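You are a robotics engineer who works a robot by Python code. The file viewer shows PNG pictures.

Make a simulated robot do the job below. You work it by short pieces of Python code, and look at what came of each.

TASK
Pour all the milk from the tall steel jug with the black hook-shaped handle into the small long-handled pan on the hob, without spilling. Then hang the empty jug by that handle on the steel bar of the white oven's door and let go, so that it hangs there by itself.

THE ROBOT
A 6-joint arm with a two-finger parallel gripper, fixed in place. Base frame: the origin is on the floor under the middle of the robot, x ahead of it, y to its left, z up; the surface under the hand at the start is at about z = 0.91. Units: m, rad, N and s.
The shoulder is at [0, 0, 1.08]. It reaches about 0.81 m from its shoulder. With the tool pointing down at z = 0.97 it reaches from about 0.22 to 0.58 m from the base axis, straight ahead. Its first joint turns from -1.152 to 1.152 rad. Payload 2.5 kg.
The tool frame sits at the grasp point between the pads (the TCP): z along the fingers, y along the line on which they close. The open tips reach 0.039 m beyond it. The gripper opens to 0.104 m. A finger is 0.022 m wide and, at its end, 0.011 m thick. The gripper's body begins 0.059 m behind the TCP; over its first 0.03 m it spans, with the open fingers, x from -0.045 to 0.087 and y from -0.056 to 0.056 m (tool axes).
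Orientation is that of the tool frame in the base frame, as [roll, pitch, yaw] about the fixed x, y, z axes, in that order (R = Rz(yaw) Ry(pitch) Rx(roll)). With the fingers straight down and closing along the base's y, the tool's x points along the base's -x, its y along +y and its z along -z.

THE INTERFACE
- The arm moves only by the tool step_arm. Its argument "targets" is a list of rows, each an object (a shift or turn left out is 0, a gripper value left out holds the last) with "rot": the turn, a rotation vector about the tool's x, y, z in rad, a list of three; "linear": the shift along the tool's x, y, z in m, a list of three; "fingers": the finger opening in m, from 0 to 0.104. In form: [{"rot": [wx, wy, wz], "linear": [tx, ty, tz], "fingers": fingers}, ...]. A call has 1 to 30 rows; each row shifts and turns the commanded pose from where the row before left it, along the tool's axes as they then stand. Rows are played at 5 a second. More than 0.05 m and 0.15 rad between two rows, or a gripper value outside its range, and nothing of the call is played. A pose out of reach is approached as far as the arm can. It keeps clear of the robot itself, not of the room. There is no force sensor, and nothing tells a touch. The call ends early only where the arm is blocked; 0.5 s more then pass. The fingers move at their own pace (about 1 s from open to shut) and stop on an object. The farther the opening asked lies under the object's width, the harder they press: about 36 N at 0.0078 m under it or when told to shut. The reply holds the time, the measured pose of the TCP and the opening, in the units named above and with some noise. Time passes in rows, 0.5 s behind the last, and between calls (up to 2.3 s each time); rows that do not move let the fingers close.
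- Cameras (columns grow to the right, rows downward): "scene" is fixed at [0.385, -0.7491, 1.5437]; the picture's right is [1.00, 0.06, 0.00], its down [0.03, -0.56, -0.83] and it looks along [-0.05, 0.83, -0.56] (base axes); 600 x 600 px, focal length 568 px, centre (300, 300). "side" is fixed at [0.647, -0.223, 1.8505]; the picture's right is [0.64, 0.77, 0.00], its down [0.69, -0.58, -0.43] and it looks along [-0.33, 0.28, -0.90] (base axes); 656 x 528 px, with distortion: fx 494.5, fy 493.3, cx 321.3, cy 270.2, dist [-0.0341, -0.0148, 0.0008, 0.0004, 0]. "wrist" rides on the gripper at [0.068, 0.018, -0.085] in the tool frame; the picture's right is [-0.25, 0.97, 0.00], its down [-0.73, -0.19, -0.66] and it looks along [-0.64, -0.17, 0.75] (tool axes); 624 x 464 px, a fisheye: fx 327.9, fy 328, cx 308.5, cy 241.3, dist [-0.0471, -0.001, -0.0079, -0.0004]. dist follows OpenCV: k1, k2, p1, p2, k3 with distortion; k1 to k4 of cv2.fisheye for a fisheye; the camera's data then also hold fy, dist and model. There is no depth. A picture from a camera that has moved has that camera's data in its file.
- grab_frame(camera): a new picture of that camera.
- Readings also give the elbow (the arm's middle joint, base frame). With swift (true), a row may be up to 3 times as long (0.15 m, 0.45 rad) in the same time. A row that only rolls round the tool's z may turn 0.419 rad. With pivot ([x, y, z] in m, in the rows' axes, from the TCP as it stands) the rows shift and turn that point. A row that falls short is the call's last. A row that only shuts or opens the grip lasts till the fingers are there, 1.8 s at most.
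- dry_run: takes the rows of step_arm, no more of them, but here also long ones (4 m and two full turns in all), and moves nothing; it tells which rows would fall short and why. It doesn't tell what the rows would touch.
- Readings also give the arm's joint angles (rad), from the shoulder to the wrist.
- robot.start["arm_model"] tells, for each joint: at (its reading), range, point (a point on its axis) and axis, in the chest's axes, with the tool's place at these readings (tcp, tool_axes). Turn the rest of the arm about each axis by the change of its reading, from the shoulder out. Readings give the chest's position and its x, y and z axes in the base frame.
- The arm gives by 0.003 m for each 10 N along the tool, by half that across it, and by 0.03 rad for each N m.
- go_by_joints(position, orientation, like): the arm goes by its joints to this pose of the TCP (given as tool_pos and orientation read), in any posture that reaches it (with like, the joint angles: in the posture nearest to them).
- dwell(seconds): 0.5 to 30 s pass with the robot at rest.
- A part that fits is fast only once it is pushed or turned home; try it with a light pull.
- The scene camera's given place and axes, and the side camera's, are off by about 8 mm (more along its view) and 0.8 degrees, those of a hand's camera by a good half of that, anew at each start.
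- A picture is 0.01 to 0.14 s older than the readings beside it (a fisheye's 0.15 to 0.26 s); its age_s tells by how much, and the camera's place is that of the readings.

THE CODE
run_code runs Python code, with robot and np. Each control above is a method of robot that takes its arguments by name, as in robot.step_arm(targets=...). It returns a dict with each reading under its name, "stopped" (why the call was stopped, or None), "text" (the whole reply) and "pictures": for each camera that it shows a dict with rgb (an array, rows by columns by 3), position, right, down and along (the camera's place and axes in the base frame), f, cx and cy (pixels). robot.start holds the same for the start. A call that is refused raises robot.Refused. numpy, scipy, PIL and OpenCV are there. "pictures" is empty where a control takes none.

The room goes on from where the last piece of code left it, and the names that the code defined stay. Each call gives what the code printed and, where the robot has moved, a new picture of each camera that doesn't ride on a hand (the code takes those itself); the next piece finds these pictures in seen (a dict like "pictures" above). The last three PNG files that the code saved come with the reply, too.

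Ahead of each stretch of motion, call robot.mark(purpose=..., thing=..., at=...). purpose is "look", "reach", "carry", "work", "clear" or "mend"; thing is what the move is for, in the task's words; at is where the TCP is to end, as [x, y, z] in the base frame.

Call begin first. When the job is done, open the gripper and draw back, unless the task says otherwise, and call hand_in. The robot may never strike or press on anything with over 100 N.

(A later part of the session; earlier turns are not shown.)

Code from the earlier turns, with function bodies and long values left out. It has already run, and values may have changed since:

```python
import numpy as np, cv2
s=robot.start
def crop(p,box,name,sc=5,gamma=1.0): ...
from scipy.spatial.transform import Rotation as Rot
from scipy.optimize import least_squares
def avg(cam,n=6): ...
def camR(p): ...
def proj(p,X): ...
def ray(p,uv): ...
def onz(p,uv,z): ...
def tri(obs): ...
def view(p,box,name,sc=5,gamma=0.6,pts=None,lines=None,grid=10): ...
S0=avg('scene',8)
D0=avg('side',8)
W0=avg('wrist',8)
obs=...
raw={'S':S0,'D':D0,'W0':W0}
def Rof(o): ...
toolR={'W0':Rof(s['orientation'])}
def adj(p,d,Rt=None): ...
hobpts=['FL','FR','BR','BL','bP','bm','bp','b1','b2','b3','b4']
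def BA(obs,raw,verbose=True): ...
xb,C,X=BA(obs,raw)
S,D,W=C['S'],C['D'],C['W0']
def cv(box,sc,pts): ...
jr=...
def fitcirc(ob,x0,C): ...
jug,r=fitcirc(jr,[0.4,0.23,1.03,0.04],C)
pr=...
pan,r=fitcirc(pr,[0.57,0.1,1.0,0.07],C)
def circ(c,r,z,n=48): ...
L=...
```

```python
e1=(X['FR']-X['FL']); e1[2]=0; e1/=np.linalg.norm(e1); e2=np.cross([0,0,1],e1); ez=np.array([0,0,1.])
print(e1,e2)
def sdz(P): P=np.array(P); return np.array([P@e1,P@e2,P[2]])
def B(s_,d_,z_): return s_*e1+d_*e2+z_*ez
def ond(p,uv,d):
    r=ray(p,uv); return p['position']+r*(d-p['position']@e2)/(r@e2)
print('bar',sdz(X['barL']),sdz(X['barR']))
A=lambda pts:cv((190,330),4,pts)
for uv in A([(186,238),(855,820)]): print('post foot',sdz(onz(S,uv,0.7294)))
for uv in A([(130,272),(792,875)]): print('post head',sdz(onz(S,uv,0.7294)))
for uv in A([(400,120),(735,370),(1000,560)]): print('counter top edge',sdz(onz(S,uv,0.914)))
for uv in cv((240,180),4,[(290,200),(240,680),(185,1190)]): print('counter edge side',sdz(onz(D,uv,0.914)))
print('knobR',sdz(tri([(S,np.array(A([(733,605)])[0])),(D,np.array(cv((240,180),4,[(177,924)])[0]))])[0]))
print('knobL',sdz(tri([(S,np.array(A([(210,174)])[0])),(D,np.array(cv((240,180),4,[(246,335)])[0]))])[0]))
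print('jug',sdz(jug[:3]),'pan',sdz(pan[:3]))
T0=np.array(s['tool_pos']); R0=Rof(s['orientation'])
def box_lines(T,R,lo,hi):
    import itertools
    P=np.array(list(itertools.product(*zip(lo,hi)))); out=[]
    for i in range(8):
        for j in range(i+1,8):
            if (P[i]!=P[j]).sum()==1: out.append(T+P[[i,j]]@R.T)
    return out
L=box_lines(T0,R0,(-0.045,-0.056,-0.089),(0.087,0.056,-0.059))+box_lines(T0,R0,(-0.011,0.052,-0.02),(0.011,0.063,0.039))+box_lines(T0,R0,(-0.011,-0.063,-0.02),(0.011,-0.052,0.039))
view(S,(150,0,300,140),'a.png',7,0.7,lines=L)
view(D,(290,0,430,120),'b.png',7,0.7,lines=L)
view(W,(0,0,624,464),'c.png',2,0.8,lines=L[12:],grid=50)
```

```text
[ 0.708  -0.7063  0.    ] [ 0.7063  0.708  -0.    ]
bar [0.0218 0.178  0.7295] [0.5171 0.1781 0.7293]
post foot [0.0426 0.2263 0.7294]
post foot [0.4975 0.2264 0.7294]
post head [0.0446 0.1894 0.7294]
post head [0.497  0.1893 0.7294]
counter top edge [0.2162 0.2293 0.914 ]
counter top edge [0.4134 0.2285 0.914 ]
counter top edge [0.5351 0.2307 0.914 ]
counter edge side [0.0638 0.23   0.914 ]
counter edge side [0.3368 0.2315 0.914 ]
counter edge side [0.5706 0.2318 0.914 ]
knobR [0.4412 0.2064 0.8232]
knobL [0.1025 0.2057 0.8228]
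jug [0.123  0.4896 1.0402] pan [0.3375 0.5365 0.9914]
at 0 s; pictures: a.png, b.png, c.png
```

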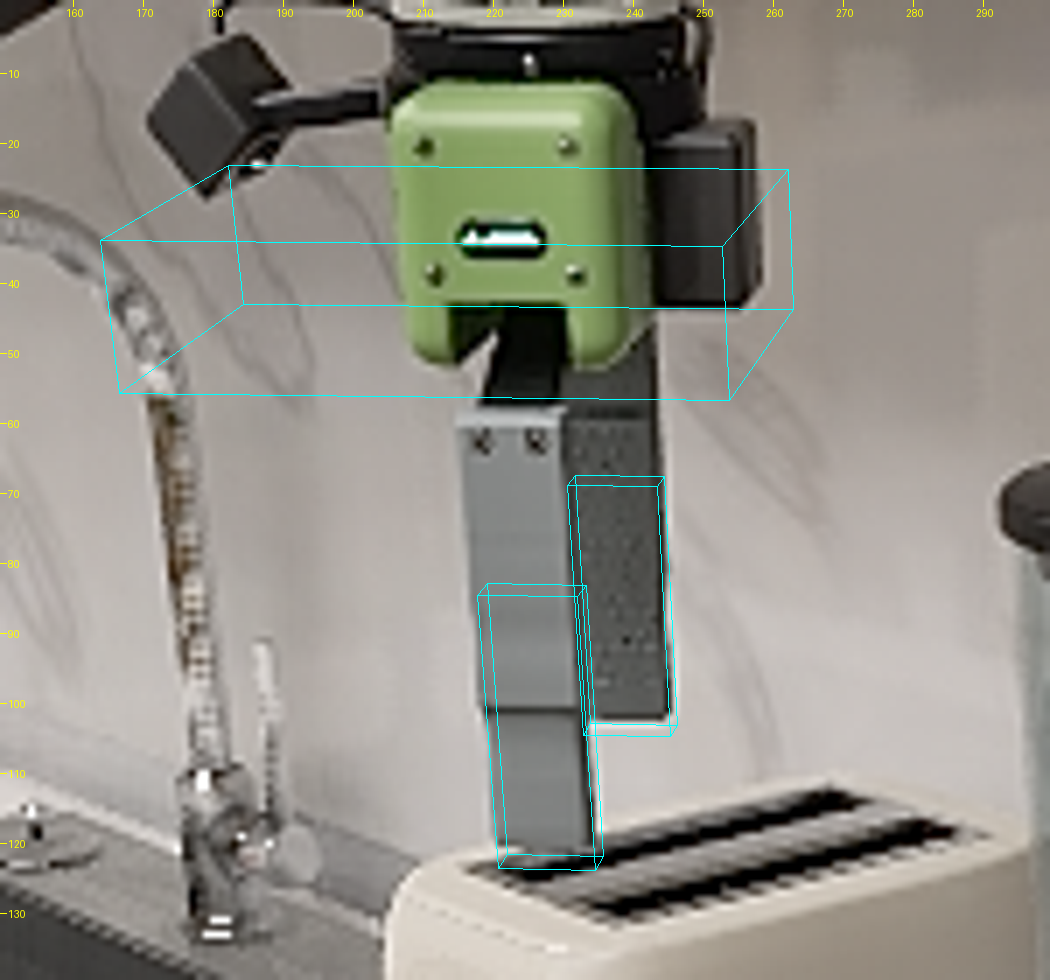

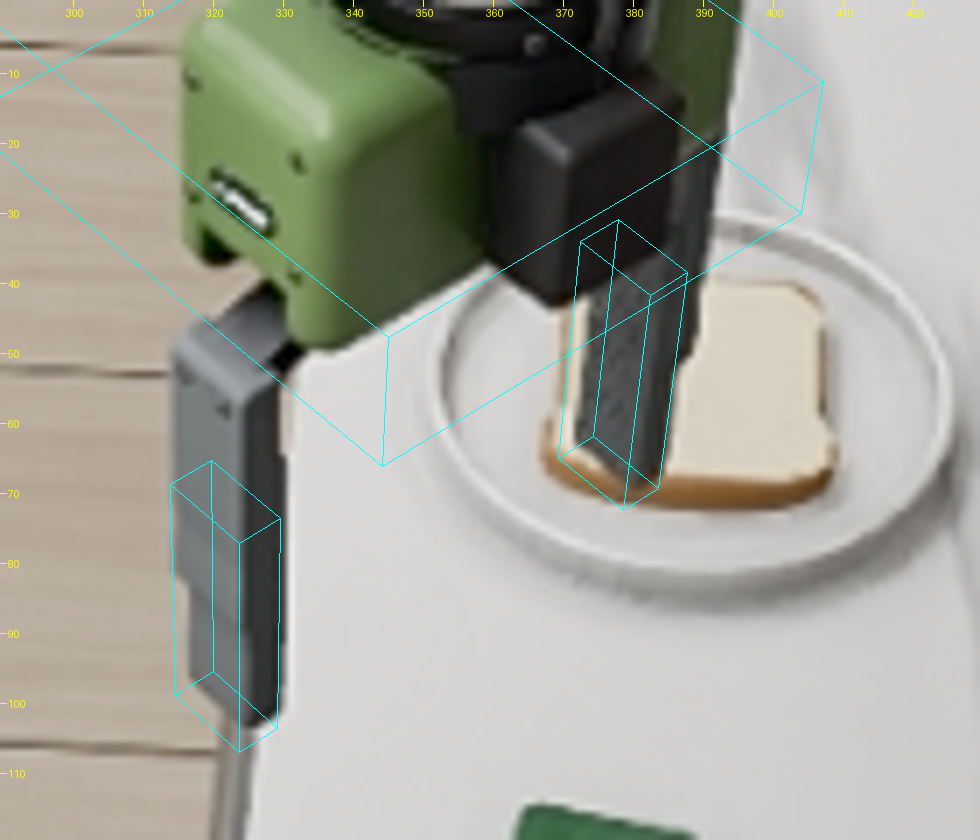

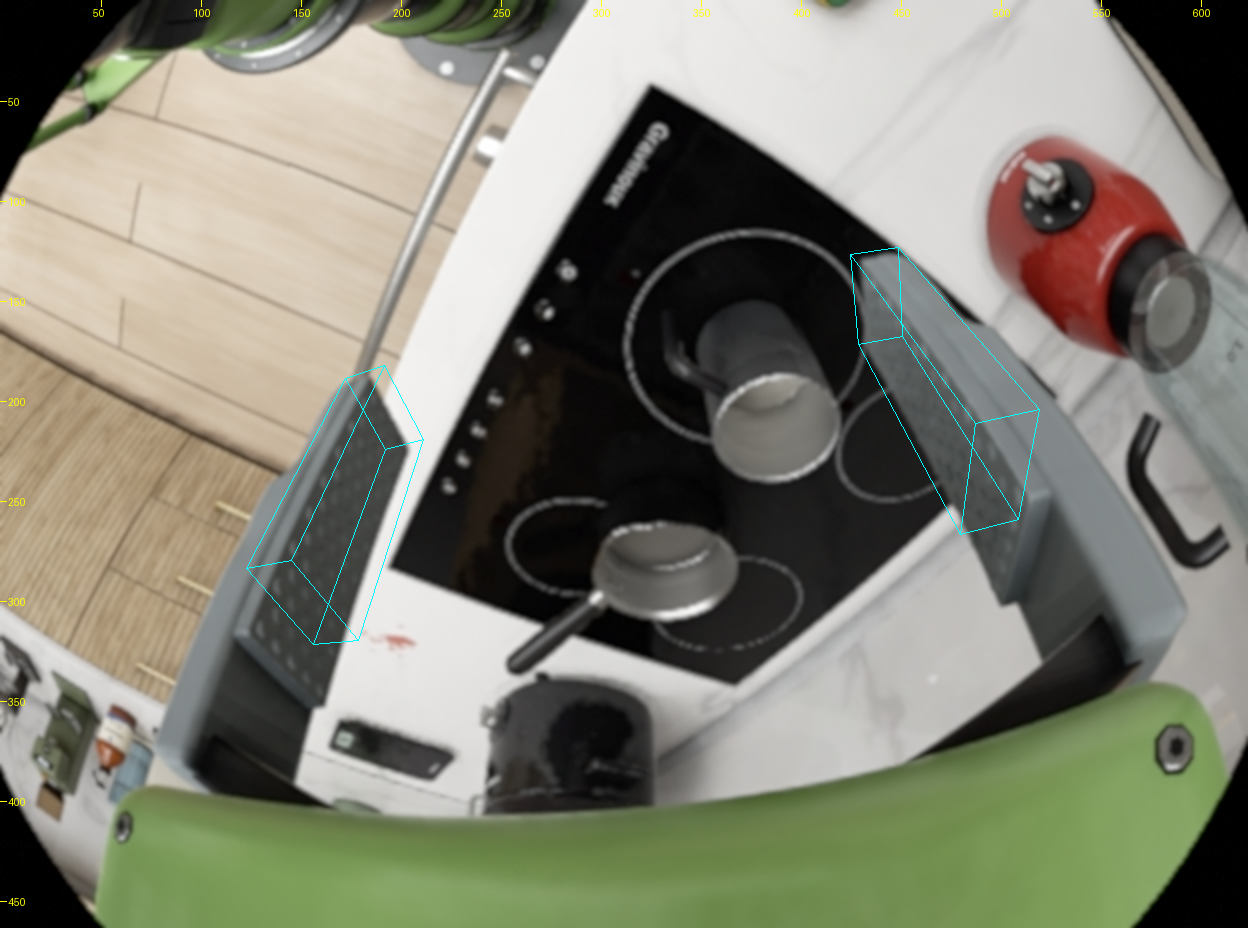

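```python
am=s['arm_model']; idx=[0,1,3,4,5,6]
q_at=np.array(am['at'])[idx]; AX=np.array(am['axis'])[idx]; AX/=np.linalg.norm(AX,axis=1)[:,None]; PT=np.array(am['point'])[idx]; RNG=np.array(am['range'])[idx]
chest=np.array([0,0,1.079]); tcp0=np.array(am['tcp']); TA=np.array(am['tool_axes']).T
u_,_,vt_=np.linalg.svd(TA); TA=u_@vt_
def fk(q,full=False):
    R=np.eye(3); t=np.zeros(3); pts=[]; axs=[]
    for i in range(6):
        pts.append(R@PT[i]+t+chest); axs.append(R@AX[i])
        Ri=Rot.from_rotvec(AX[i]*(q[i]-q_at[i])).as_matrix()
        t=t+R@(PT[i]-Ri@PT[i]); R=R@Ri
    P=R@tcp0+t+chest; Rt=R@TA
    return (P,Rt,np.array(pts),np.array(axs)) if full else (P,Rt)
def ik(P,R,q0,it=60):
    q=np.array(q0,float)
    for _ in range(it):
        p,r,pts,axs=fk(q,True)
        e=np.r_[P-p,0.2*Rot.from_matrix(R@r.T).as_rotvec()]
        if np.linalg.norm(e)<1e-5: break
        J=np.r_[np.cross(axs,p-pts).T,0.2*axs.T]
        dq=J.T@np.linalg.solve(J@J.T+1e-6*np.eye(6),e)
        q+=dq*min(1,0.3/np.abs(dq).max())
    return q,np.linalg.norm(e)
def qof(r): return np.array(r['joint angles'])[idx]
# jug frame: x toward the handle, z up, origin at the rim's centre
def jugR(az,tilt): # tilt>0: the top leans away from the handle
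    return (Rot.from_euler('z',az)*Rot.from_euler('y',-tilt)).as_matrix()
def grasp(beta,depth):
    xt=np.array([np.cos(beta),0,-np.sin(beta)]); zt=np.array([-np.sin(beta),0,-np.cos(beta)])
    return np.array([0,0,-depth]),np.c_[xt,np.cross(zt,xt),zt]
def tool(Pj,Rj,G): return Pj+Rj@G[0],Rj@G[1]
rad=np.radians
JR=0.045
def follow(poses,q0,n=8,show=True):
    q=np.array(q0); P0,R0_=fk(q); out=[]
    for nm,(P,R) in poses:
        rv=Rot.from_matrix(R@R0_.T).as_rotvec(); em=0; qa=q.copy(); lim=9
        for k in range(1,n+1):
            q,e=ik(P0+(P-P0)*k/n,Rot.from_rotvec(rv*k/n).as_matrix()@R0_,q); em=max(em,e); lim=min(lim,(q-RNG[:,0]).min(),(RNG[:,1]-q).min())
        P0,R0_=P,R; _,_,pts,axs=fk(q,True)
        if show: print(f'{nm:10s}',q.round(2),'err %.4f lim %.2f'%(em,lim),'tcp',sdz(P).round(3),'wrist',sdz(pts[4]).round(3),'bend %.0f'%np.degrees(np.arccos(axs[3]@axs[5])))
        out.append(q.copy())
    return out
az0=np.arctan2(0.1995-jug[1],0.372-jug[0]); print(np.degrees(az0))
def lippose(L,az,tilt,G):
    Rj=jugR(az,tilt); return tool(L-Rj@np.array([-JR,0,0]),Rj,G)
def barpose(s_,th,c,h,G):
    Rj=jugR(rad(45),th); return tool(B(s_,0.178,0.7294)-Rj@np.array([0.070-c,0,-0.0325-h]),Rj,G)
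def plan(beta,sgn,sb=0.34,azp=45):
    G=grasp(rad(beta),0.025); J=jug[:3]
    po=[('pre',tool(J+[0,0,0.08],jugR(az0,0),G)),('grasp',tool(J,jugR(az0,0),G)),('lift',tool(J+[0,0,0.06],jugR(az0,0),G))]
    azE=rad(azp) if sgn>0 else rad(azp-360)
    for f in (1/3,2/3,1): po.append(('turn',tool(J+[0,0,0.07],jugR(az0+(azE-az0)*f,rad(20*f)),G)))
    hd=np.array([np.cos(azE),np.sin(azE),0])
    for t,o,h in ((50,0.03,0.06),(65,0.03,0.04),(90,0.02,0.035),(110,0.01,0.04),(80,-0.02,0.09)):
        po.append(('pour%d'%t,lippose(pan[:3]+hd*o+[0,0,h],azE,rad(t),G)))
    po.append(('mid',tool(B(0.34,0.3,1.09),jugR(rad(45),rad(40)),G)))
    po.append(('mid',tool(B(sb,0.08,1.0),jugR(rad(45),rad(25)),G)))
    po.append(('above',barpose(sb,rad(20),0.006,0.09,G))); po.append(('in',barpose(sb,rad(22),0.003,0.002,G)))
    return po
for beta in (0,15):
  for sgn in (1,-1):
    print(beta,sgn); follow(plan(beta,sgn),q_at)
```

```text
-135.26551209659402
0 1
pre        [-0.54  0.7   1.01 -0.53  1.72 -0.77] err 0.0000 lim 0.40 tcp [0.123 0.49  1.095] wrist [0.123 0.49  1.304] bend 82
grasp      [-0.54  0.75  1.21 -0.4   1.39 -0.64] err 0.0000 lim 0.58 tcp [0.123 0.49  1.015] wrist [0.123 0.49  1.224] bend 67
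lift       [-0.54  0.71  1.07 -0.49  1.63 -0.73] err 0.0000 lim 0.58 tcp [0.123 0.49  1.075] wrist [0.123 0.49  1.284] bend 78
turn       [-0.58  0.73  1.   -0.65  1.75 -1.77] err 0.0000 lim 0.54 tcp [0.125 0.488 1.085] wrist [0.105 0.5   1.293] bend 83
turn       [-0.6   0.6   1.25 -0.58  1.36 -2.59] err 0.0000 lim 0.41 tcp [0.128 0.492 1.086] wrist [0.086 0.468 1.289] bend 66
turn       [-0.51  0.5   1.44 -0.15  1.01 -3.76] err 0.0000 lim -0.75 tcp [0.123 0.498 1.087] wrist [0.123 0.427 1.283] bend 50
pour50     [-0.15  1.02  0.74  0.49  0.88 -4.39] err 0.0000 lim -1.39 tcp [0.338 0.615 1.07 ] wrist [0.337 0.455 1.204] bend 43
pour65     [-0.11  0.95  1.09  1.29  0.7  -5.1 ] err 0.0000 lim -2.10 tcp [0.338 0.608 1.062] wrist [0.337 0.419 1.15 ] bend 35
pour90     [-0.05  0.98  1.36  1.9   1.18 -6.  ] err 0.0000 lim -3.00 tcp [0.338 0.582 1.071] wrist [0.337 0.373 1.071] bend 58
pour110    [-0.03  1.09  1.39  1.91  1.7  -6.36] err 0.0000 lim -3.36 tcp [0.337 0.555 1.082] wrist [0.337 0.359 1.011] bend 81
pour80     [-0.01  0.77  1.45  1.7   0.98 -5.69] err 0.0000 lim -3.31 tcp [0.337 0.549 1.121] wrist [0.337 0.344 1.157] bend 48
mid        [ 0.29  0.4   1.82  0.68  0.92 -5.1 ] err 0.0000 lim -2.63 tcp [0.34  0.316 1.071] wrist [0.34  0.182 1.23 ] bend 45
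mid        [ 0.78  0.42  2.1   0.45  0.86 -5.46] err 0.0000 lim -2.46 tcp [0.34  0.091 0.977] wrist [0.34  0.002 1.166] bend 43
above      [ 0.75  0.91  2.1   1.16  0.42 -6.02] err 0.0000 lim -3.02 tcp [0.34  0.085 0.799] wrist [0.34  0.013 0.995] bend 21
in         [ 0.68  1.19  1.96  1.58  0.45 -6.42] err 0.0000 lim -3.42 tcp [0.34  0.112 0.713] wrist [0.34  0.034 0.906] bend 22
0 -1
pre        [-0.54  0.7   1.01 -0.53  1.72 -0.77] err 0.0000 lim 0.40 tcp [0.123 0.49  1.095] wrist [0.123 0.49  1.304] bend 82
grasp      [-0.54  0.75  1.21 -0.4   1.39 -0.64] err 0.0000 lim 0.58 tcp [0.123 0.49  1.015] wrist [0.123 0.49  1.224] bend 67
lift       [-0.54  0.71  1.07 -0.49  1.63 -0.73] err 0.0000 lim 0.58 tcp [0.123 0.49  1.075] wrist [0.123 0.49  1.284] bend 78
turn       [-0.51  0.77  0.93 -0.51  1.86  0.18] err 0.0000 lim 0.58 tcp [0.12  0.488 1.085] wrist [0.142 0.5   1.292] bend 88
turn       [-0.46  0.67  1.13 -0.22  1.56  1.25] err 0.0000 lim 0.62 tcp [0.118 0.492 1.086] wrist [0.16  0.468 1.289] bend 75
turn       [-0.51  0.5   1.44 -0.15  1.01  2.53] err 0.0000 lim 0.47 tcp [0.123 0.498 1.087] wrist [0.123 0.427 1.283] bend 50
pour50     [-0.15  1.02  0.74  0.49  0.88  1.9 ] err 0.0000 lim 0.55 tcp [0.338 0.615 1.07 ] wrist [0.337 0.455 1.204] bend 43
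pour65     [-0.11  0.95  1.09  1.29  0.7   1.18] err 0.0000 lim 0.76 tcp [0.338 0.608 1.062] wrist [0.337 0.419 1.15 ] bend 35
pour90     [-0.05  0.98  1.36  1.9   1.18  0.28] err 0.0000 lim 0.96 tcp [0.338 0.582 1.071] wrist [0.337 0.373 1.071] bend 58
pour110    [-0.03  1.09  1.39  1.91  1.7  -0.08] err 0.0000 lim 0.93 tcp [0.337 0.555 1.082] wrist [0.337 0.359 1.011] bend 81
pour80     [-0.01  0.77  1.45  1.7   0.98  0.59] err 0.0000 lim 0.95 tcp [0.337 0.549 1.121] wrist [0.337 0.344 1.157] bend 48
mid        [0.29 0.4  1.82 0.68 0.92 1.19] err 0.0000 lim 0.75 tcp [0.34  0.316 1.071] wrist [0.34  0.182 1.23 ] bend 45
mid        [0.78 0.42 2.1  0.45 0.86 0.82] err 0.0000 lim 0.34 tcp [0.34  0.091 0.977] wrist [0.34  0.002 1.166] bend 43
above      [0.75 0.91 2.1  1.16 0.42 0.26] err 0.0000 lim 0.34 tcp [0.34  0.085 0.799] wrist [0.34  0.013 0.995] bend 21
in         [ 0.68  1.19  1.96  1.58  0.45 -0.14] err 0.0000 lim 0.38 tcp [0.34  0.112 0.713] wrist [0.34  0.034 0.906] bend 22
15 1
pre        [-0.51  0.52  1.36 -0.24  1.19 -0.63] err 0.0000 lim 0.39 tcp [0.123 0.49  1.095] wrist [0.123 0.436 1.297] bend 58
grasp      [-0.51  0.6   1.53 -0.13  0.89 -0.57] err 0.0000 lim 0.60 tcp [0.123 0.49  1.015] wrist [0.123 0.436 1.217] bend 44
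lift       [-0.51  0.53  1.41 -0.22  1.11 -0.61] err 0.0000 lim 0.60 tcp [0.123 0.49  1.075] wrist [0.123 0.436 1.277] bend 54
turn       [-0.48  0.67  1.11 -0.33  1.59 -1.86] err 0.0000 lim 0.62 tcp [0.125 0.488 1.085] wrist [0.152 0.473 1.292] bend 76
turn       [-0.52  0.74  0.98 -0.52  1.74 -2.89] err 0.0000 lim 0.11 tcp [0.128 0.492 1.086] wrist [0.133 0.495 1.294] bend 83
turn       [-0.54  0.67  1.11 -0.42  1.53 -3.84] err 0.0000 lim -0.84 tcp [0.123 0.498 1.087] wrist [0.123 0.48  1.294] bend 74
pour50     [-0.19  1.34 -0.08 -0.15  1.62 -4.18] err 0.0167 lim -1.19 tcp [0.338 0.615 1.07 ] wrist [0.325 0.477 1.234] bend 78
pour65     [-0.14  1.    0.81  0.55  0.84 -4.44] err 0.0109 lim -1.44 tcp [0.338 0.608 1.062] wrist [0.337 0.448 1.196] bend 41
pour90     [-0.06  0.9   1.31  1.68  0.87 -5.61] err 0.0000 lim -2.60 tcp [0.338 0.582 1.071] wrist [0.337 0.38  1.125] bend 43
pour110    [-0.02  0.95  1.47  1.9   1.36 -6.14] err 0.0000 lim -3.14 tcp [0.337 0.555 1.082] wrist [0.337 0.347 1.064] bend 66
pour80     [-0.03  0.73  1.31  1.24  0.78 -5.13] err 0.0000 lim -3.06 tcp [0.337 0.549 1.121] wrist [0.337 0.36  1.209] bend 39
mid        [ 0.19  0.42  1.66  0.21  1.01 -4.67] err 0.0000 lim -2.06 tcp [0.34  0.316 1.071] wrist [0.34  0.228 1.26 ] bend 49
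mid        [ 0.63  0.39  2.06  0.07  0.79 -4.97] err 0.0000 lim -1.97 tcp [0.34  0.091 0.977] wrist [0.34  0.054 1.183] bend 39
above      [ 0.59  0.88  2.08  0.44  0.21 -5.06] err 0.0000 lim -2.06 tcp [0.34  0.085 0.799] wrist [0.34  0.066 1.007] bend 10
in         [ 0.53  1.15  1.95  1.45  0.14 -5.98] err 0.0000 lim -2.98 tcp [0.34  0.112 0.713] wrist [0.34  0.087 0.92 ] bend 7
15 -1
pre        [-0.51  0.52  1.36 -0.24  1.19 -0.63] err 0.0000 lim 0.39 tcp [0.123 0.49  1.095] wrist [0.123 0.436 1.297] bend 58
grasp      [-0.51  0.6   1.53 -0.13  0.89 -0.57] err 0.0000 lim 0.60 tcp [0.123 0.49  1.015] wrist [0.123 0.436 1.217] bend 44
lift       [-0.51  0.53  1.41 -0.22  1.11 -0.61] err 0.0000 lim 0.60 tcp [0.123 0.49  1.075] wrist [0.123 0.436 1.277] bend 54
turn       [-0.59  0.62  1.2  -0.54  1.46  0.47] err 0.0000 lim 0.53 tcp [0.12  0.488 1.085] wrist [0.094 0.473 1.292] bend 70
turn       [-0.56  0.72  1.01 -0.55  1.71  1.36] err 0.0000 lim 0.53 tcp [0.118 0.492 1.086] wrist [0.113 0.495 1.294] bend 81
turn       [-0.54  0.67  1.11 -0.42  1.53  2.44] err 0.0000 lim 0.56 tcp [0.123 0.498 1.087] wrist [0.123 0.48  1.294] bend 74
pour50     [-0.19  1.34 -0.08 -0.15  1.62  2.1 ] err 0.0167 lim -0.12 tcp [0.338 0.615 1.07 ] wrist [0.325 0.477 1.234] bend 78
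pour65     [-0.14  1.    0.81  0.55  0.84  1.85] err 0.0109 lim -0.12 tcp [0.338 0.608 1.062] wrist [0.337 0.448 1.196] bend 41
pour90     [-0.06  0.9   1.31  1.68  0.87  0.68] err 0.0000 lim 0.88 tcp [0.338 0.582 1.071] wrist [0.337 0.38  1.125] bend 43
pour110    [-0.02  0.95  1.47  1.9   1.36  0.15] err 0.0000 lim 0.97 tcp [0.337 0.555 1.082] wrist [0.337 0.347 1.064] bend 66
pour80     [-0.03  0.73  1.31  1.24  0.78  1.15] err 0.0000 lim 0.99 tcp [0.337 0.549 1.121] wrist [0.337 0.36  1.209] bend 39
mid        [0.19 0.42 1.66 0.21 1.01 1.61] err 0.0000 lim 0.91 tcp [0.34  0.316 1.071] wrist [0.34  0.228 1.26 ] bend 49
mid        [0.63 0.39 2.06 0.07 0.79 1.31] err 0.0000 lim 0.49 tcp [0.34  0.091 0.977] wrist [0.34  0.054 1.183] bend 39
above      [0.59 0.88 2.08 0.44 0.21 1.22] err 0.0000 lim 0.45 tcp [0.34  0.085 0.799] wrist [0.34  0.066 1.007] bend 10
in         [0.53 1.15 1.95 1.45 0.14 0.31] err 0.0000 lim 0.49 tcp [0.34  0.112 0.713] wrist [0.34  0.087 0.92 ] bend 7
at 0 s; pictures: none, as the robot has not moved
```

```python
print('blender lid',sdz(tri([(S,np.array([326,70.])),(W,np.array([612,185.]))])[0]), 'blender front foot',sdz(onz(S,(322,233),0.914)))
L=[circ(jug,0.043,z) for z in (0.95,0.96)]
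view(D,(405,205,475,275),'a.png',12,0.6,lines=L)
cmd=[T0.copy(),R0.copy()]
def rows_from(poses,fing=None,start=None):
    P,R=start if start is not None else cmd; rows=[]
    for i,(P1,R1) in enumerate(poses):
        row={'linear':(R.T@(P1-P)).tolist(),'rot':Rot.from_matrix(R.T@R1).as_rotvec().tolist()}
        if fing is not None:
            f=fing[i] if hasattr(fing,'__len__') else fing
            if f is not None: row['fingers']=float(f)
        rows.append(row); P,R=P1,R1
    return rows
def stats(rows): print(len(rows),'rows; max lin %.3f rot %.3f'%(max(np.linalg.norm(r['linear']) for r in rows),max(np.linalg.norm(r['rot']) for r in rows)))
def go(poses,fing=None):
    rows=rows_from(poses,fing); stats(rows)
    r=robot.step_arm(targets=rows)
    cmd[0],cmd[1]=poses[-1][0].copy(),poses[-1][1].copy()
    P=np.array(r['tool_pos']); R=Rof(r['orientation'])
    print('stopped',r['stopped'],'t',r['time_s'],'tcp',P,'err',P-cmd[0],'roterr',Rot.from_matrix(R@cmd[1].T).as_rotvec(),'open',r['opening'],'q',qof(r))
    return r
def ease(t): t=np.clip(t,0,1); return t*t*(3-2*t)
def slerp(Ra,Rb,t): return Rot.from_rotvec(Rot.from_matrix(Rb@Ra.T).as_rotvec()*t).as_matrix()@Ra
def bez(pts,t):
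    pts=[np.array(p,float) for p in pts]
    while len(pts)>1: pts=[a+(b-a)*t for a,b in zip(pts,pts[1:])]
    return pts[0]
G=grasp(0,0.025)
Pg,Rg=tool(jug[:3],jugR(az0,0),G)
Ppre=Pg+[0,0,0.095]
n=14
reach=[(bez([T0,Ppre+[-0.03,-0.01,0.12],Ppre],ease(k/n)),slerp(R0,Rg,ease(k/(n-1)))) for k in range(1,n+1)]
rows=rows_from(reach); stats(rows)
print(robot.dry_run(targets=rows)['text'])
```

```text
blender lid [-0.1115  0.5767  1.259 ] blender front foot [-0.1037  0.6048  0.914 ]
14 rows; max lin 0.035 rot 0.090
every row is in reach
at 0 s; pictures: scene, side, a.png
```

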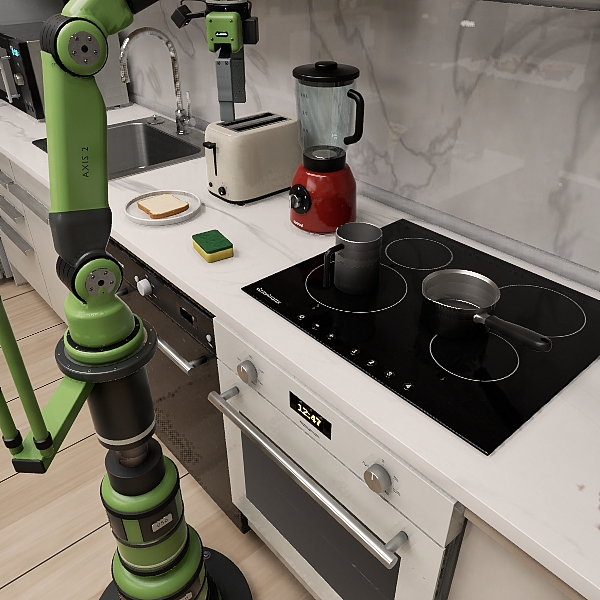

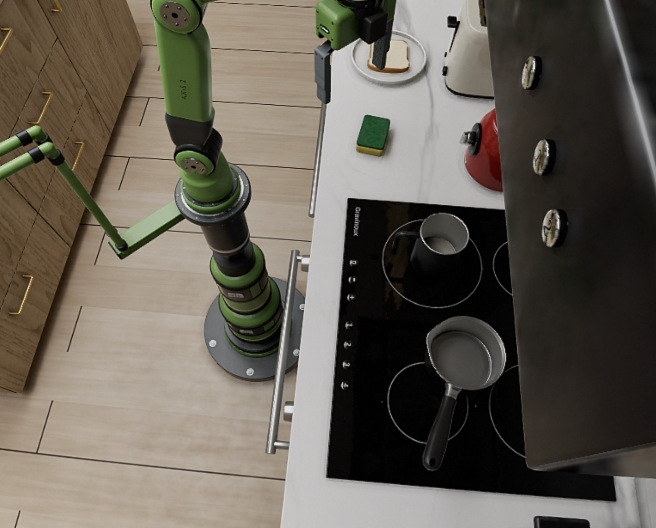

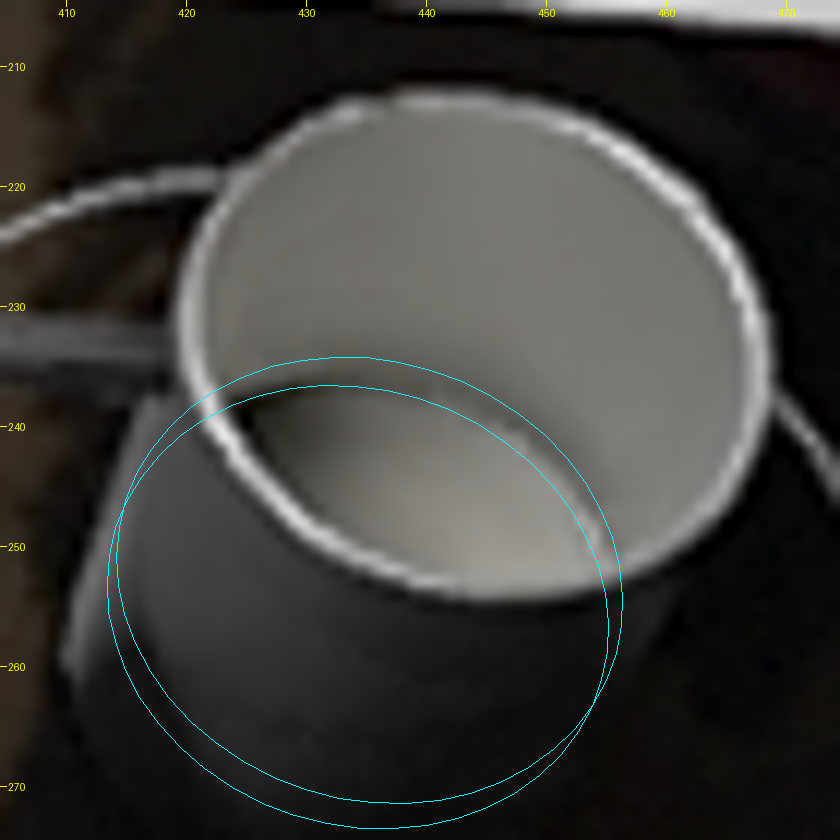

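```python
robot.mark(purpose='reach',thing='tall steel jug',at=Pg.tolist())
r=go(reach,0.104)
W1=avg('wrist',6); S1=avg('scene',4); D1=avg('side',4)
toolR['W1']=Rof(r['orientation']); raw['W1']=W1
def fixS(p): return adj(p,xb[:6])
def fixD(p): return adj(p,xb[6:12])
def fixW(p): return adj(p,xb[12:18],cmd[1])
def fingers(P,R,o): return box_lines(P,R,(-0.011,o/2,-0.033),(0.011,o/2+0.011,0.037))+box_lines(P,R,(-0.011,-o/2-0.011,-0.033),(0.011,-o/2,0.037))
def juglines(Pj,Rj):
    hk=np.array([[0.045,0,-0.017],[0.075,0,-0.017],[0.083,0,-0.020],[0.0858,0,-0.028],[0.0858,0,-0.094]])
    return [Pj+l@Rj.T for l in (circ((0,0),JR,0),circ((0,0),JR,-0.12),hk)]
L=juglines(jug[:3],jugR(az0,0))+fingers(*cmd,0.104)
view(fixW(W1),(0,0,624,464),'a.png',2,0.7,lines=L,grid=50)
view(fixS(S1),(270,60,450,310),'b.png',5,0.7,lines=L)
```

```text
14 rows; max lin 0.035 rot 0.090
stopped None t 3.2 tcp [0.4332 0.2594 1.1106] err [ 0.0004 -0.0004  0.0004] roterr [-0.0011  0.0003 -0.0042] open 0.1041 q [-0.541  0.705  0.948 -0.565  1.801 -0.799]
at 3 s; pictures: scene, side, a.png, b.png
```

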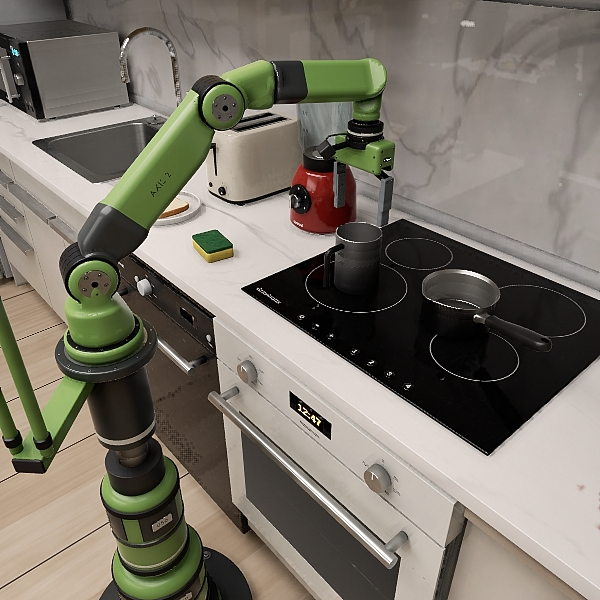

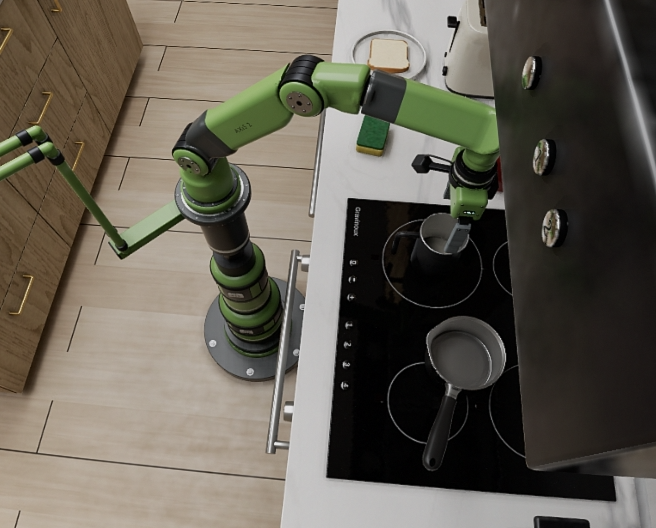

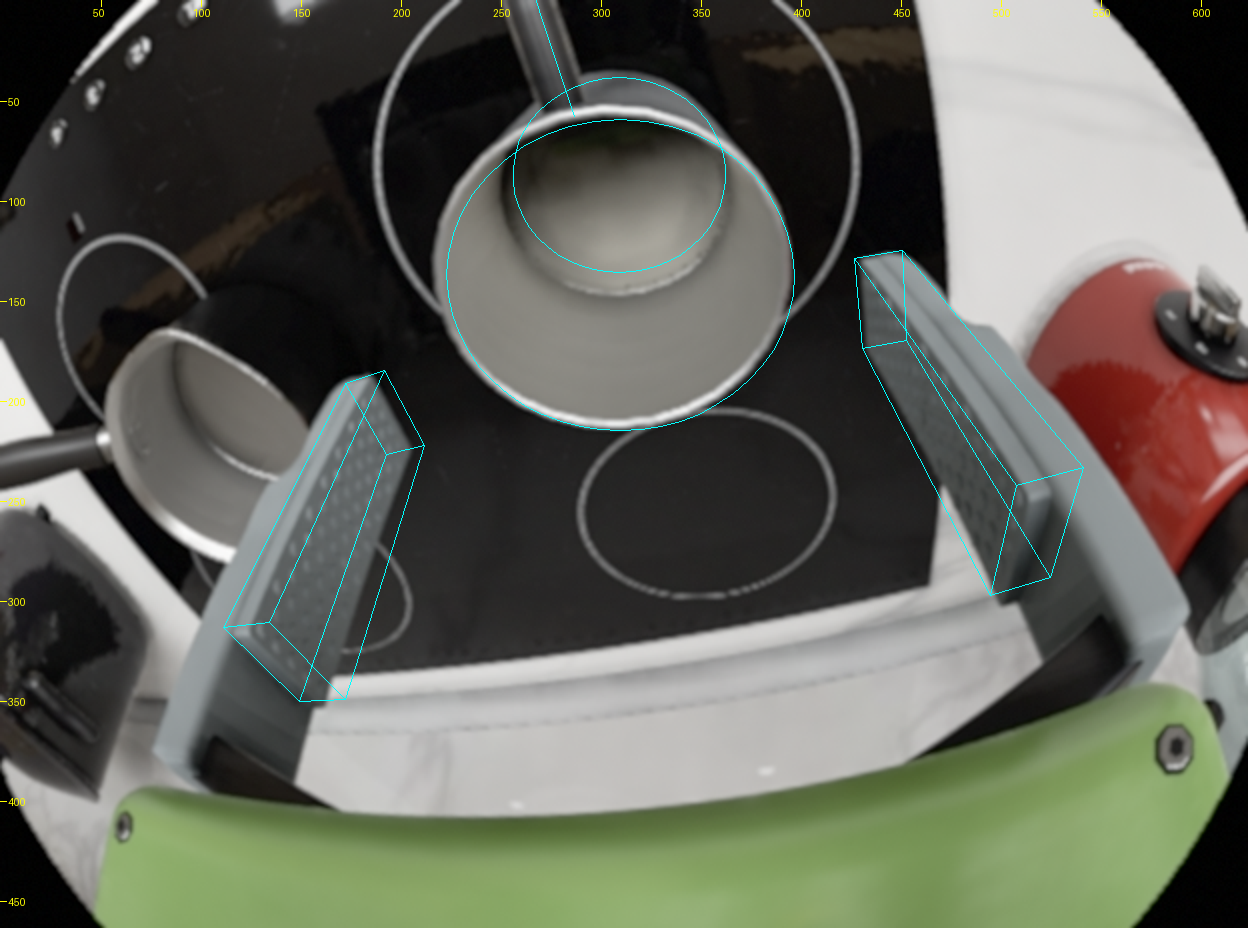

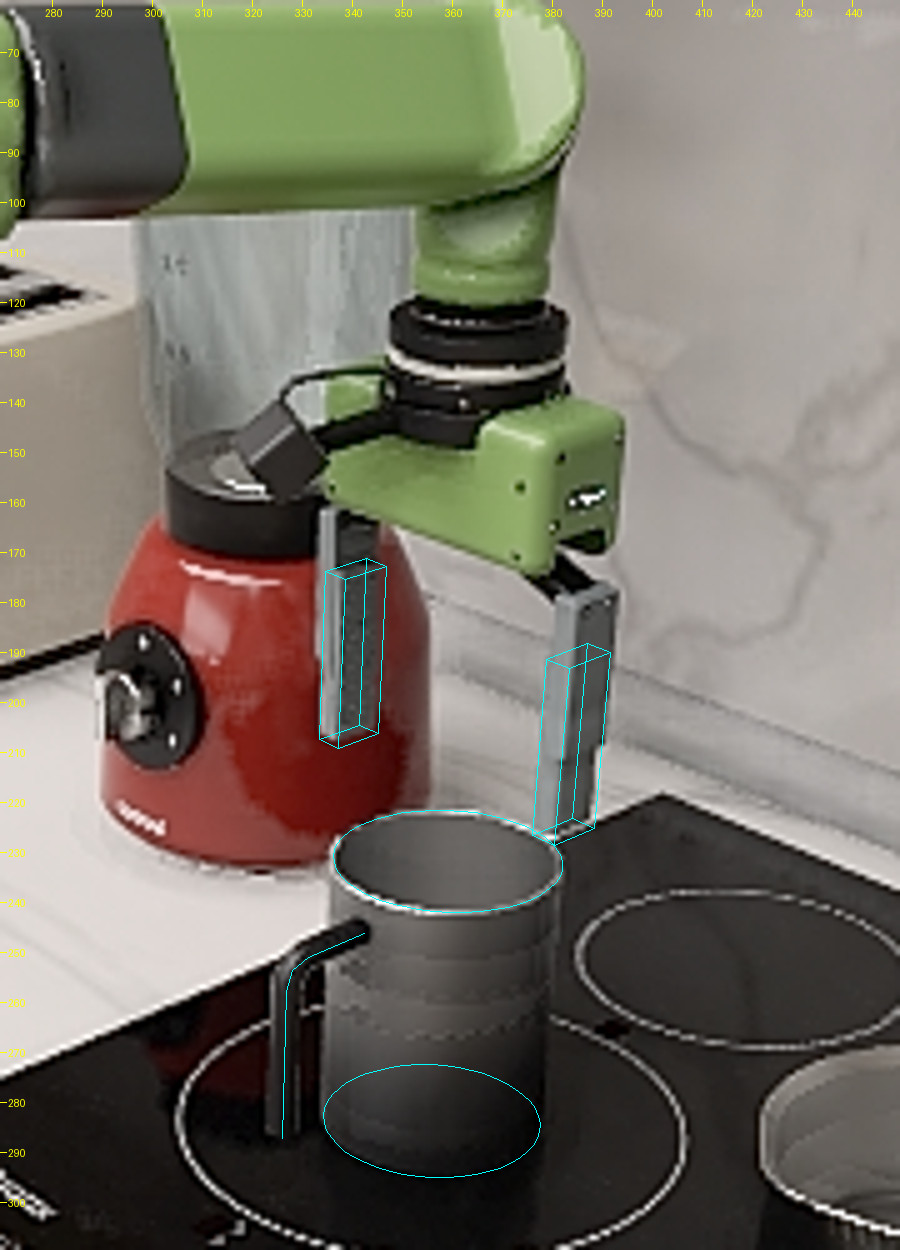

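```python
view(W1,(110,160,230,360),'a.png',6,0.6)
view(W1,(410,110,540,320),'b.png',6,0.6)
view(W1,(10,0,420,230),'c.png',3,0.6)
```

```text
at 3 s; pictures: a.png, b.png, c.png
```

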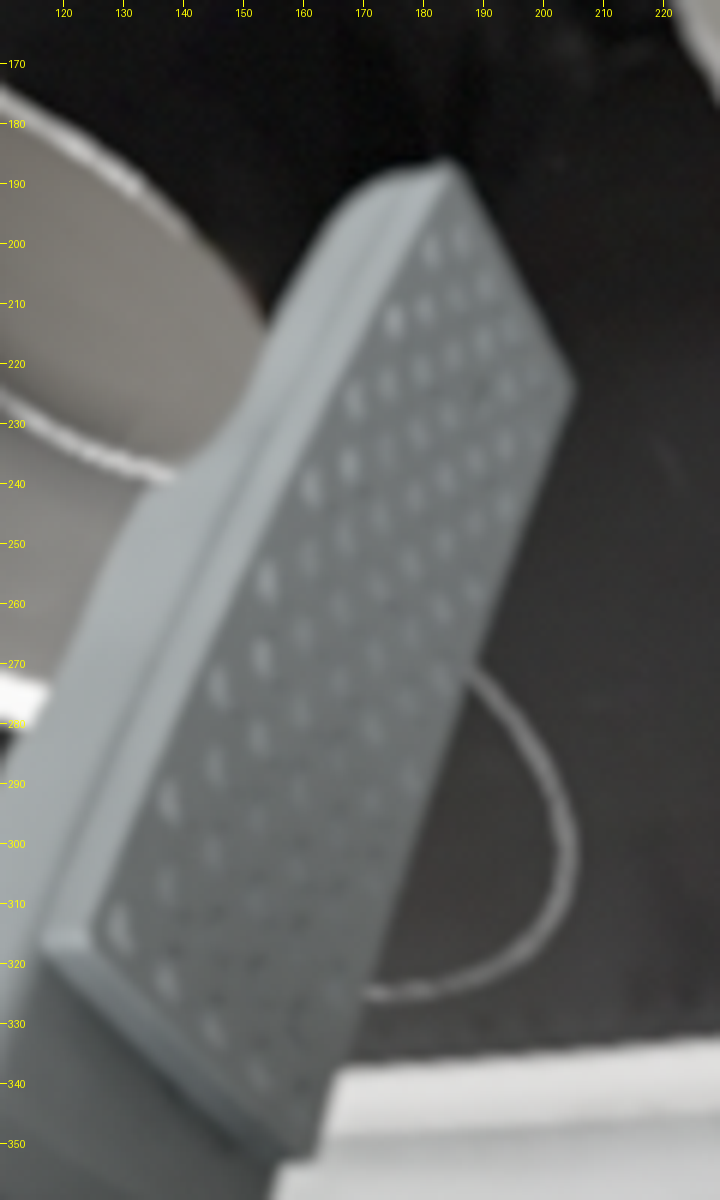

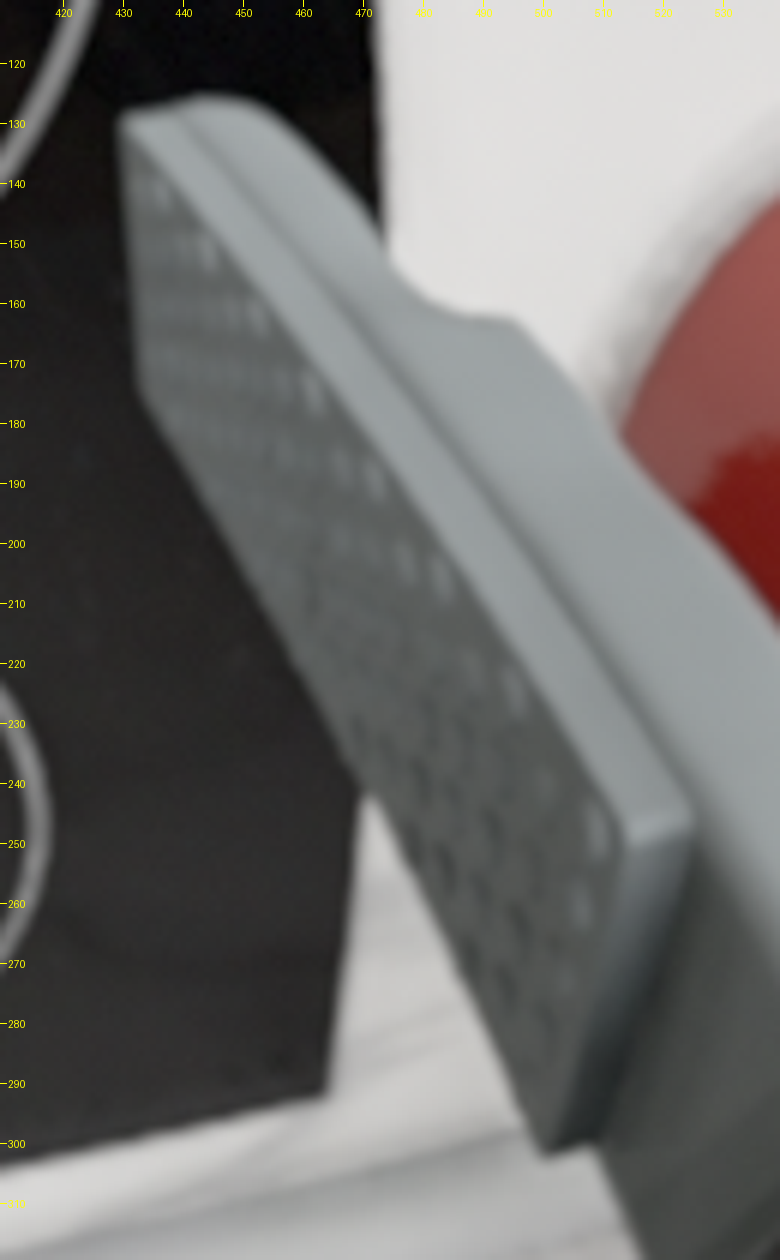

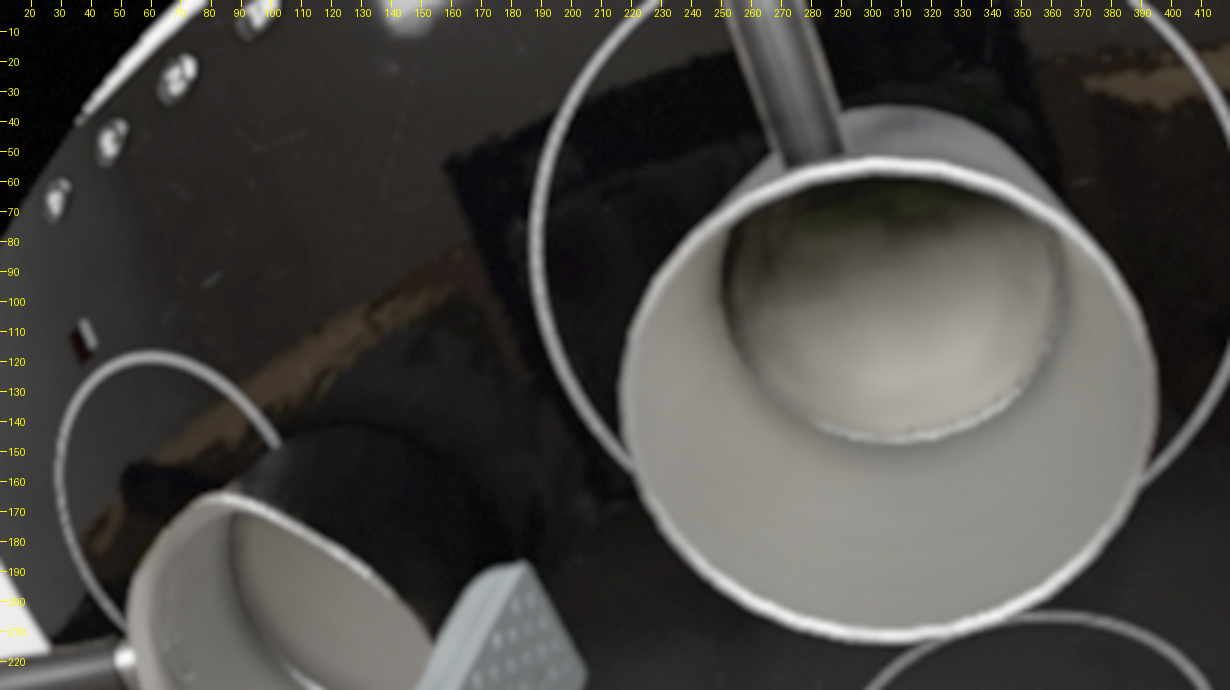

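```python
c3=lambda pts:cv((10,0),3,pts)
for k,uv in zip(['b4','b3','b2'],c3([(57,200),(112,141),(178,79)])): obs[k]['W1']=uv
obs['BL']['W1']=cv((410,110),6,[(328,1097)])[0]
jr['W1']=c3([(619,400),(628,330),(662,265),(720,207),(800,168),(885,156),(980,172),(1060,212),(1120,280),(1153,350),(1158,410),(1143,487),(1095,560),(1020,615),(890,644),(790,630),(700,580),(640,490)])
pr['W1']=c3([(128,600),(145,552),(172,518),(320,536),(370,570),(415,618)])+cv((0,0),2,[(120,485),(160,535),(215,558)])
padobs=[((1,-1,1),cv((110,160),6,[(455,158)])[0]),((-1,-1,1),cv((110,160),6,[(579,385)])[0]),((1,-1,0),cv((110,160),6,[(88,945)])[0]),((-1,-1,0),cv((110,160),6,[(314,1160)])[0]),
        ((1,1,1),cv((410,110),6,[(118,115)])[0]),((-1,1,1),cv((410,110),6,[(139,397)])[0]),((1,1,0),cv((410,110),6,[(626,840)])[0]),((-1,1,0),cv((410,110),6,[(542,1160)])[0])]
toolP={'W0':T0,'W1':np.array(r['tool_pos'])}
# tool pose implied by the averaged camera readings
Wn_R=R0.T@camR(W0); Wn_p=R0.T@(W0['position']-T0); print(Wn_p)
def BA2(extra=None):
    names=list(obs); X0=[X[k] if k in X else tri([(raw[c],np.array(uv)) for c,uv in obs[k].items()])[0] for k in names]
    wn=[c for c in raw if c[0]=='W']; o=31+6*len(wn)
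    def cams(x):
        C={'S':adj(raw['S'],x[0:6]),'D':adj(raw['D'],x[6:12])}
        for i,c in enumerate(wn): C[c]=adj(adj(raw[c],x[12:18],toolR[c]),x[31+6*i:37+6*i])
        return C
    def res(x):
        C=cams(x); X=dict(zip(names,x[o:].reshape(-1,3))); r=[]
        for k in names:
            for c,uv in obs[k].items(): r+=list((proj(C[c],X[k])[0]-uv)/(0.5 if c in 'SD' else 0.9))
            if k in hobpts: r.append((X[k][2]-x[18])/0.0007)
        r+=list(x[0:3]/0.006)+list(x[3:6]/0.009)+list(x[6:9]/0.006)+list(x[9:12]/0.009)+list(x[12:15]/0.003)+list(x[15:18]/0.006)
        for i in range(len(wn)): r+=list(x[31+6*i:34+6*i]/0.0007)+list(x[34+6*i:37+6*i]/0.002)
        r.append((x[18]-0.915)/0.006); r.append((X['barL'][2]-X['barR'][2])/0.0007)
        u=lambda v:v/np.linalg.norm(v); e=u(X['FR']-X['FL'])
        r.append(e@(X['BR']-X['FR'])/0.0007); r+=list((X['BL']-X['FL']-X['BR']+X['FR'])[:2]/0.0007); r.append(np.cross(e,X['barR']-X['barL'])[2]/0.001)
        for ob,cc in ((jr,x[19:23]),(pr,x[23:27])):
            for c,pts in ob.items():
                for uv in pts:
                    P=onz(C[c],uv,cc[2]); r.append((np.hypot(*(P[:2]-cc[:2]))-cc[3]+(0.001 if c!='W1' else 0))/(0.0006 if (c=='W1' and ob is jr) else 0.002))
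        hw,ho,z1,z0=x[27:31]
        Wt=dict(W0); Wt['position']=np.array([0.068,0.018,-0.085])*0.5+Wn_p*0.5; Wt['right'],Wt['down'],Wt['along']=Wn_R.T; Wt=adj(Wt,x[12:18])
        for (a,b,c),uv in padobs: r+=list((proj(Wt,[a*hw,b*ho,z1 if c else z0])[0]-uv)/1.0)
        r+=[(hw-0.011)/0.001,(ho-0.0525)/0.001,(z1-0.038)/0.0015]
        if extra: r+=extra(C,X)
        return np.array(r)
    so=least_squares(res,np.r_[xb[:19],jug,pan,0.011,0.052,0.038,-0.035,np.zeros(6*len(wn)),np.ravel(X0)],x_scale=0.01,loss='soft_l1',f_scale=2)
    x=so.x; print('cost',so.cost,x[:6],x[6:12],x[12:18],'hob',x[18],'jug',x[19:23],'pan',x[23:27],'pad',x[27:31],sep='\n')
    return x,cams(x),dict(zip(names,x[o:].reshape(-1,3)))
x2,C2,X2=BA2()
for k in X2: print(k,sdz(X2[k]),{c:(proj(C2[c],X2[k])[0]-uv).round(1).tolist() for c,uv in obs[k].items()})
print('jug in tool',Rof(r['orientation']).T@(x2[19:22]-np.array(r['tool_pos'])))
for a,b in [((727,0),(803,0)),((778,160),(843,140))]:
    p=[onz(C2['W1'],uv,x2[21]-0.017) for uv in c3([a,b])]; m=(p[0]+p[1])/2-x2[19:22]; print('handle',np.linalg.norm(p[0]-p[1]),np.degrees(np.arctan2(m[1],m[0])),np.hypot(*m[:2]))
```

```text
[ 0.0672  0.0171 -0.0845]
cost
39.284068898451366
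[-0.0007 -0.0081 -0.0047  0.0104 -0.0009  0.0109]
[-0.0029  0.0029  0.0013 -0.0034 -0.0016  0.    ]
[-0.0024  0.0004  0.0039  0.0025 -0.0002  0.0039]
hob
0.9174849915745136
jug
[0.4329 0.2578 1.0379 0.0466]
pan
[0.6177 0.1397 0.989  0.0712]
pad
[ 0.0107  0.053   0.0371 -0.0333]
FL [-0.0214  0.2997  0.9169] {'S': [0.6, -0.7], 'D': [-0.3, -0.3], 'W0': [-1.2, 0.2]}
FR [0.5661 0.3003 0.9167] {'S': [0.4, -0.5], 'D': [-0.5, -0.2], 'W0': [-0.5, 0.7]}
BR [0.5657 0.809  0.9174] {'D': [-0.0, -0.0], 'W0': [-0.3, 0.7]}
BL [-0.0217  0.8083  0.9172] {'S': [-0.3, -0.2], 'W1': [-0.1, 0.5]}
bP [0.1406 0.3221 0.9178] {'S': [0.2, 0.5], 'D': [0.0, -0.2], 'W0': [0.2, -0.2]}
bm [0.181  0.3225 0.9177] {'S': [0.1, 0.3], 'D': [0.0, -0.1], 'W0': [0.1, -0.2]}
bp [0.2212 0.3224 0.9176] {'S': [-0.2, 0.1], 'D': [0.0, 0.2], 'W0': [0.5, 0.1]}
b1 [0.2814 0.3222 0.9178] {'S': [-0.2, 0.2], 'D': [0.3, 0.2], 'W0': [0.1, -0.4]}
b2 [0.3214 0.3226 0.9177] {'S': [-0.2, 0.3], 'D': [0.4, 0.1], 'W0': [0.2, -0.2], 'W1': [-0.4, -0.2]}
b3 [0.3615 0.3229 0.9177] {'S': [-0.3, 0.5], 'D': [0.4, -0.2], 'W0': [0.2, -0.1], 'W1': [-0.6, 0.3]}
b4 [0.4016 0.3227 0.9178] {'S': [-0.2, 0.6], 'D': [0.4, -0.2], 'W0': [0.4, -0.1], 'W1': [-0.5, -0.1]}
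barL [0.0235 0.1766 0.7258] {'S': [-0.3, 0.1], 'D': [0.0, 0.5], 'W0': [1.3, 0.0]}
barR [0.5193 0.1773 0.7256] {'S': [0.0, -0.3], 'D': [-0.4, 0.2]}
hole [0.5339 0.4667 1.0172] {'S': [-0.1, -0.0], 'D': [0.0, 0.1]}
jug in tool [ 0.0013 -0.0009  0.0727]
handle 0.012598209051562413 -135.34431792552198 0.07734257518950416
handle 0.011530116281057767 -134.5487739409653 0.04772954681469782
at 3 s; pictures: none, as the robot has not moved
```

```python
xb=x2[:19].copy(); jug=x2[19:23].copy(); pan=x2[23:27].copy(); X=X2; JR=0.0465
az0=rad(-135.1)
Pg,Rg=tool(jug[:3],jugR(az0,0),G)
Pa,Ra=cmd[0].copy(),cmd[1].copy(); n=9
Pa2=np.r_[Pg[:2],Pa[2]]
desc=[(Pa+(Pa2-Pa)*ease(k/3)+(Pg-Pa2)*ease(k/n),slerp(Ra,Rg,ease(k/3))) for k in range(1,n+1)]
robot.mark(purpose='reach',thing='tall steel jug',at=Pg.tolist())
r=go(desc+[desc[-1]]*2,[None]*(n+1)+[0.078])
W2=avg('wrist',4); S2=avg('scene',4)
L=juglines(jug[:3],jugR(az0,0))+fingers(*cmd,r['opening'])
view(fixW(W2),(0,0,624,464),'a.png',2,0.7,lines=L,grid=50)
view(fixS(S2),(290,140,430,310),'b.png',6,0.7,lines=L)
```

```text
11 rows; max lin 0.016 rot 0.001
stopped None t 6.0 tcp [0.4337 0.2561 1.0132] err [ 0.0008 -0.0017  0.0003] roterr [-0.0003  0.0011  0.0019] open 0.0897 q [-0.534  0.754  1.223 -0.393  1.379 -0.642]
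at 6 s; pictures: scene, side, a.png, b.png
```

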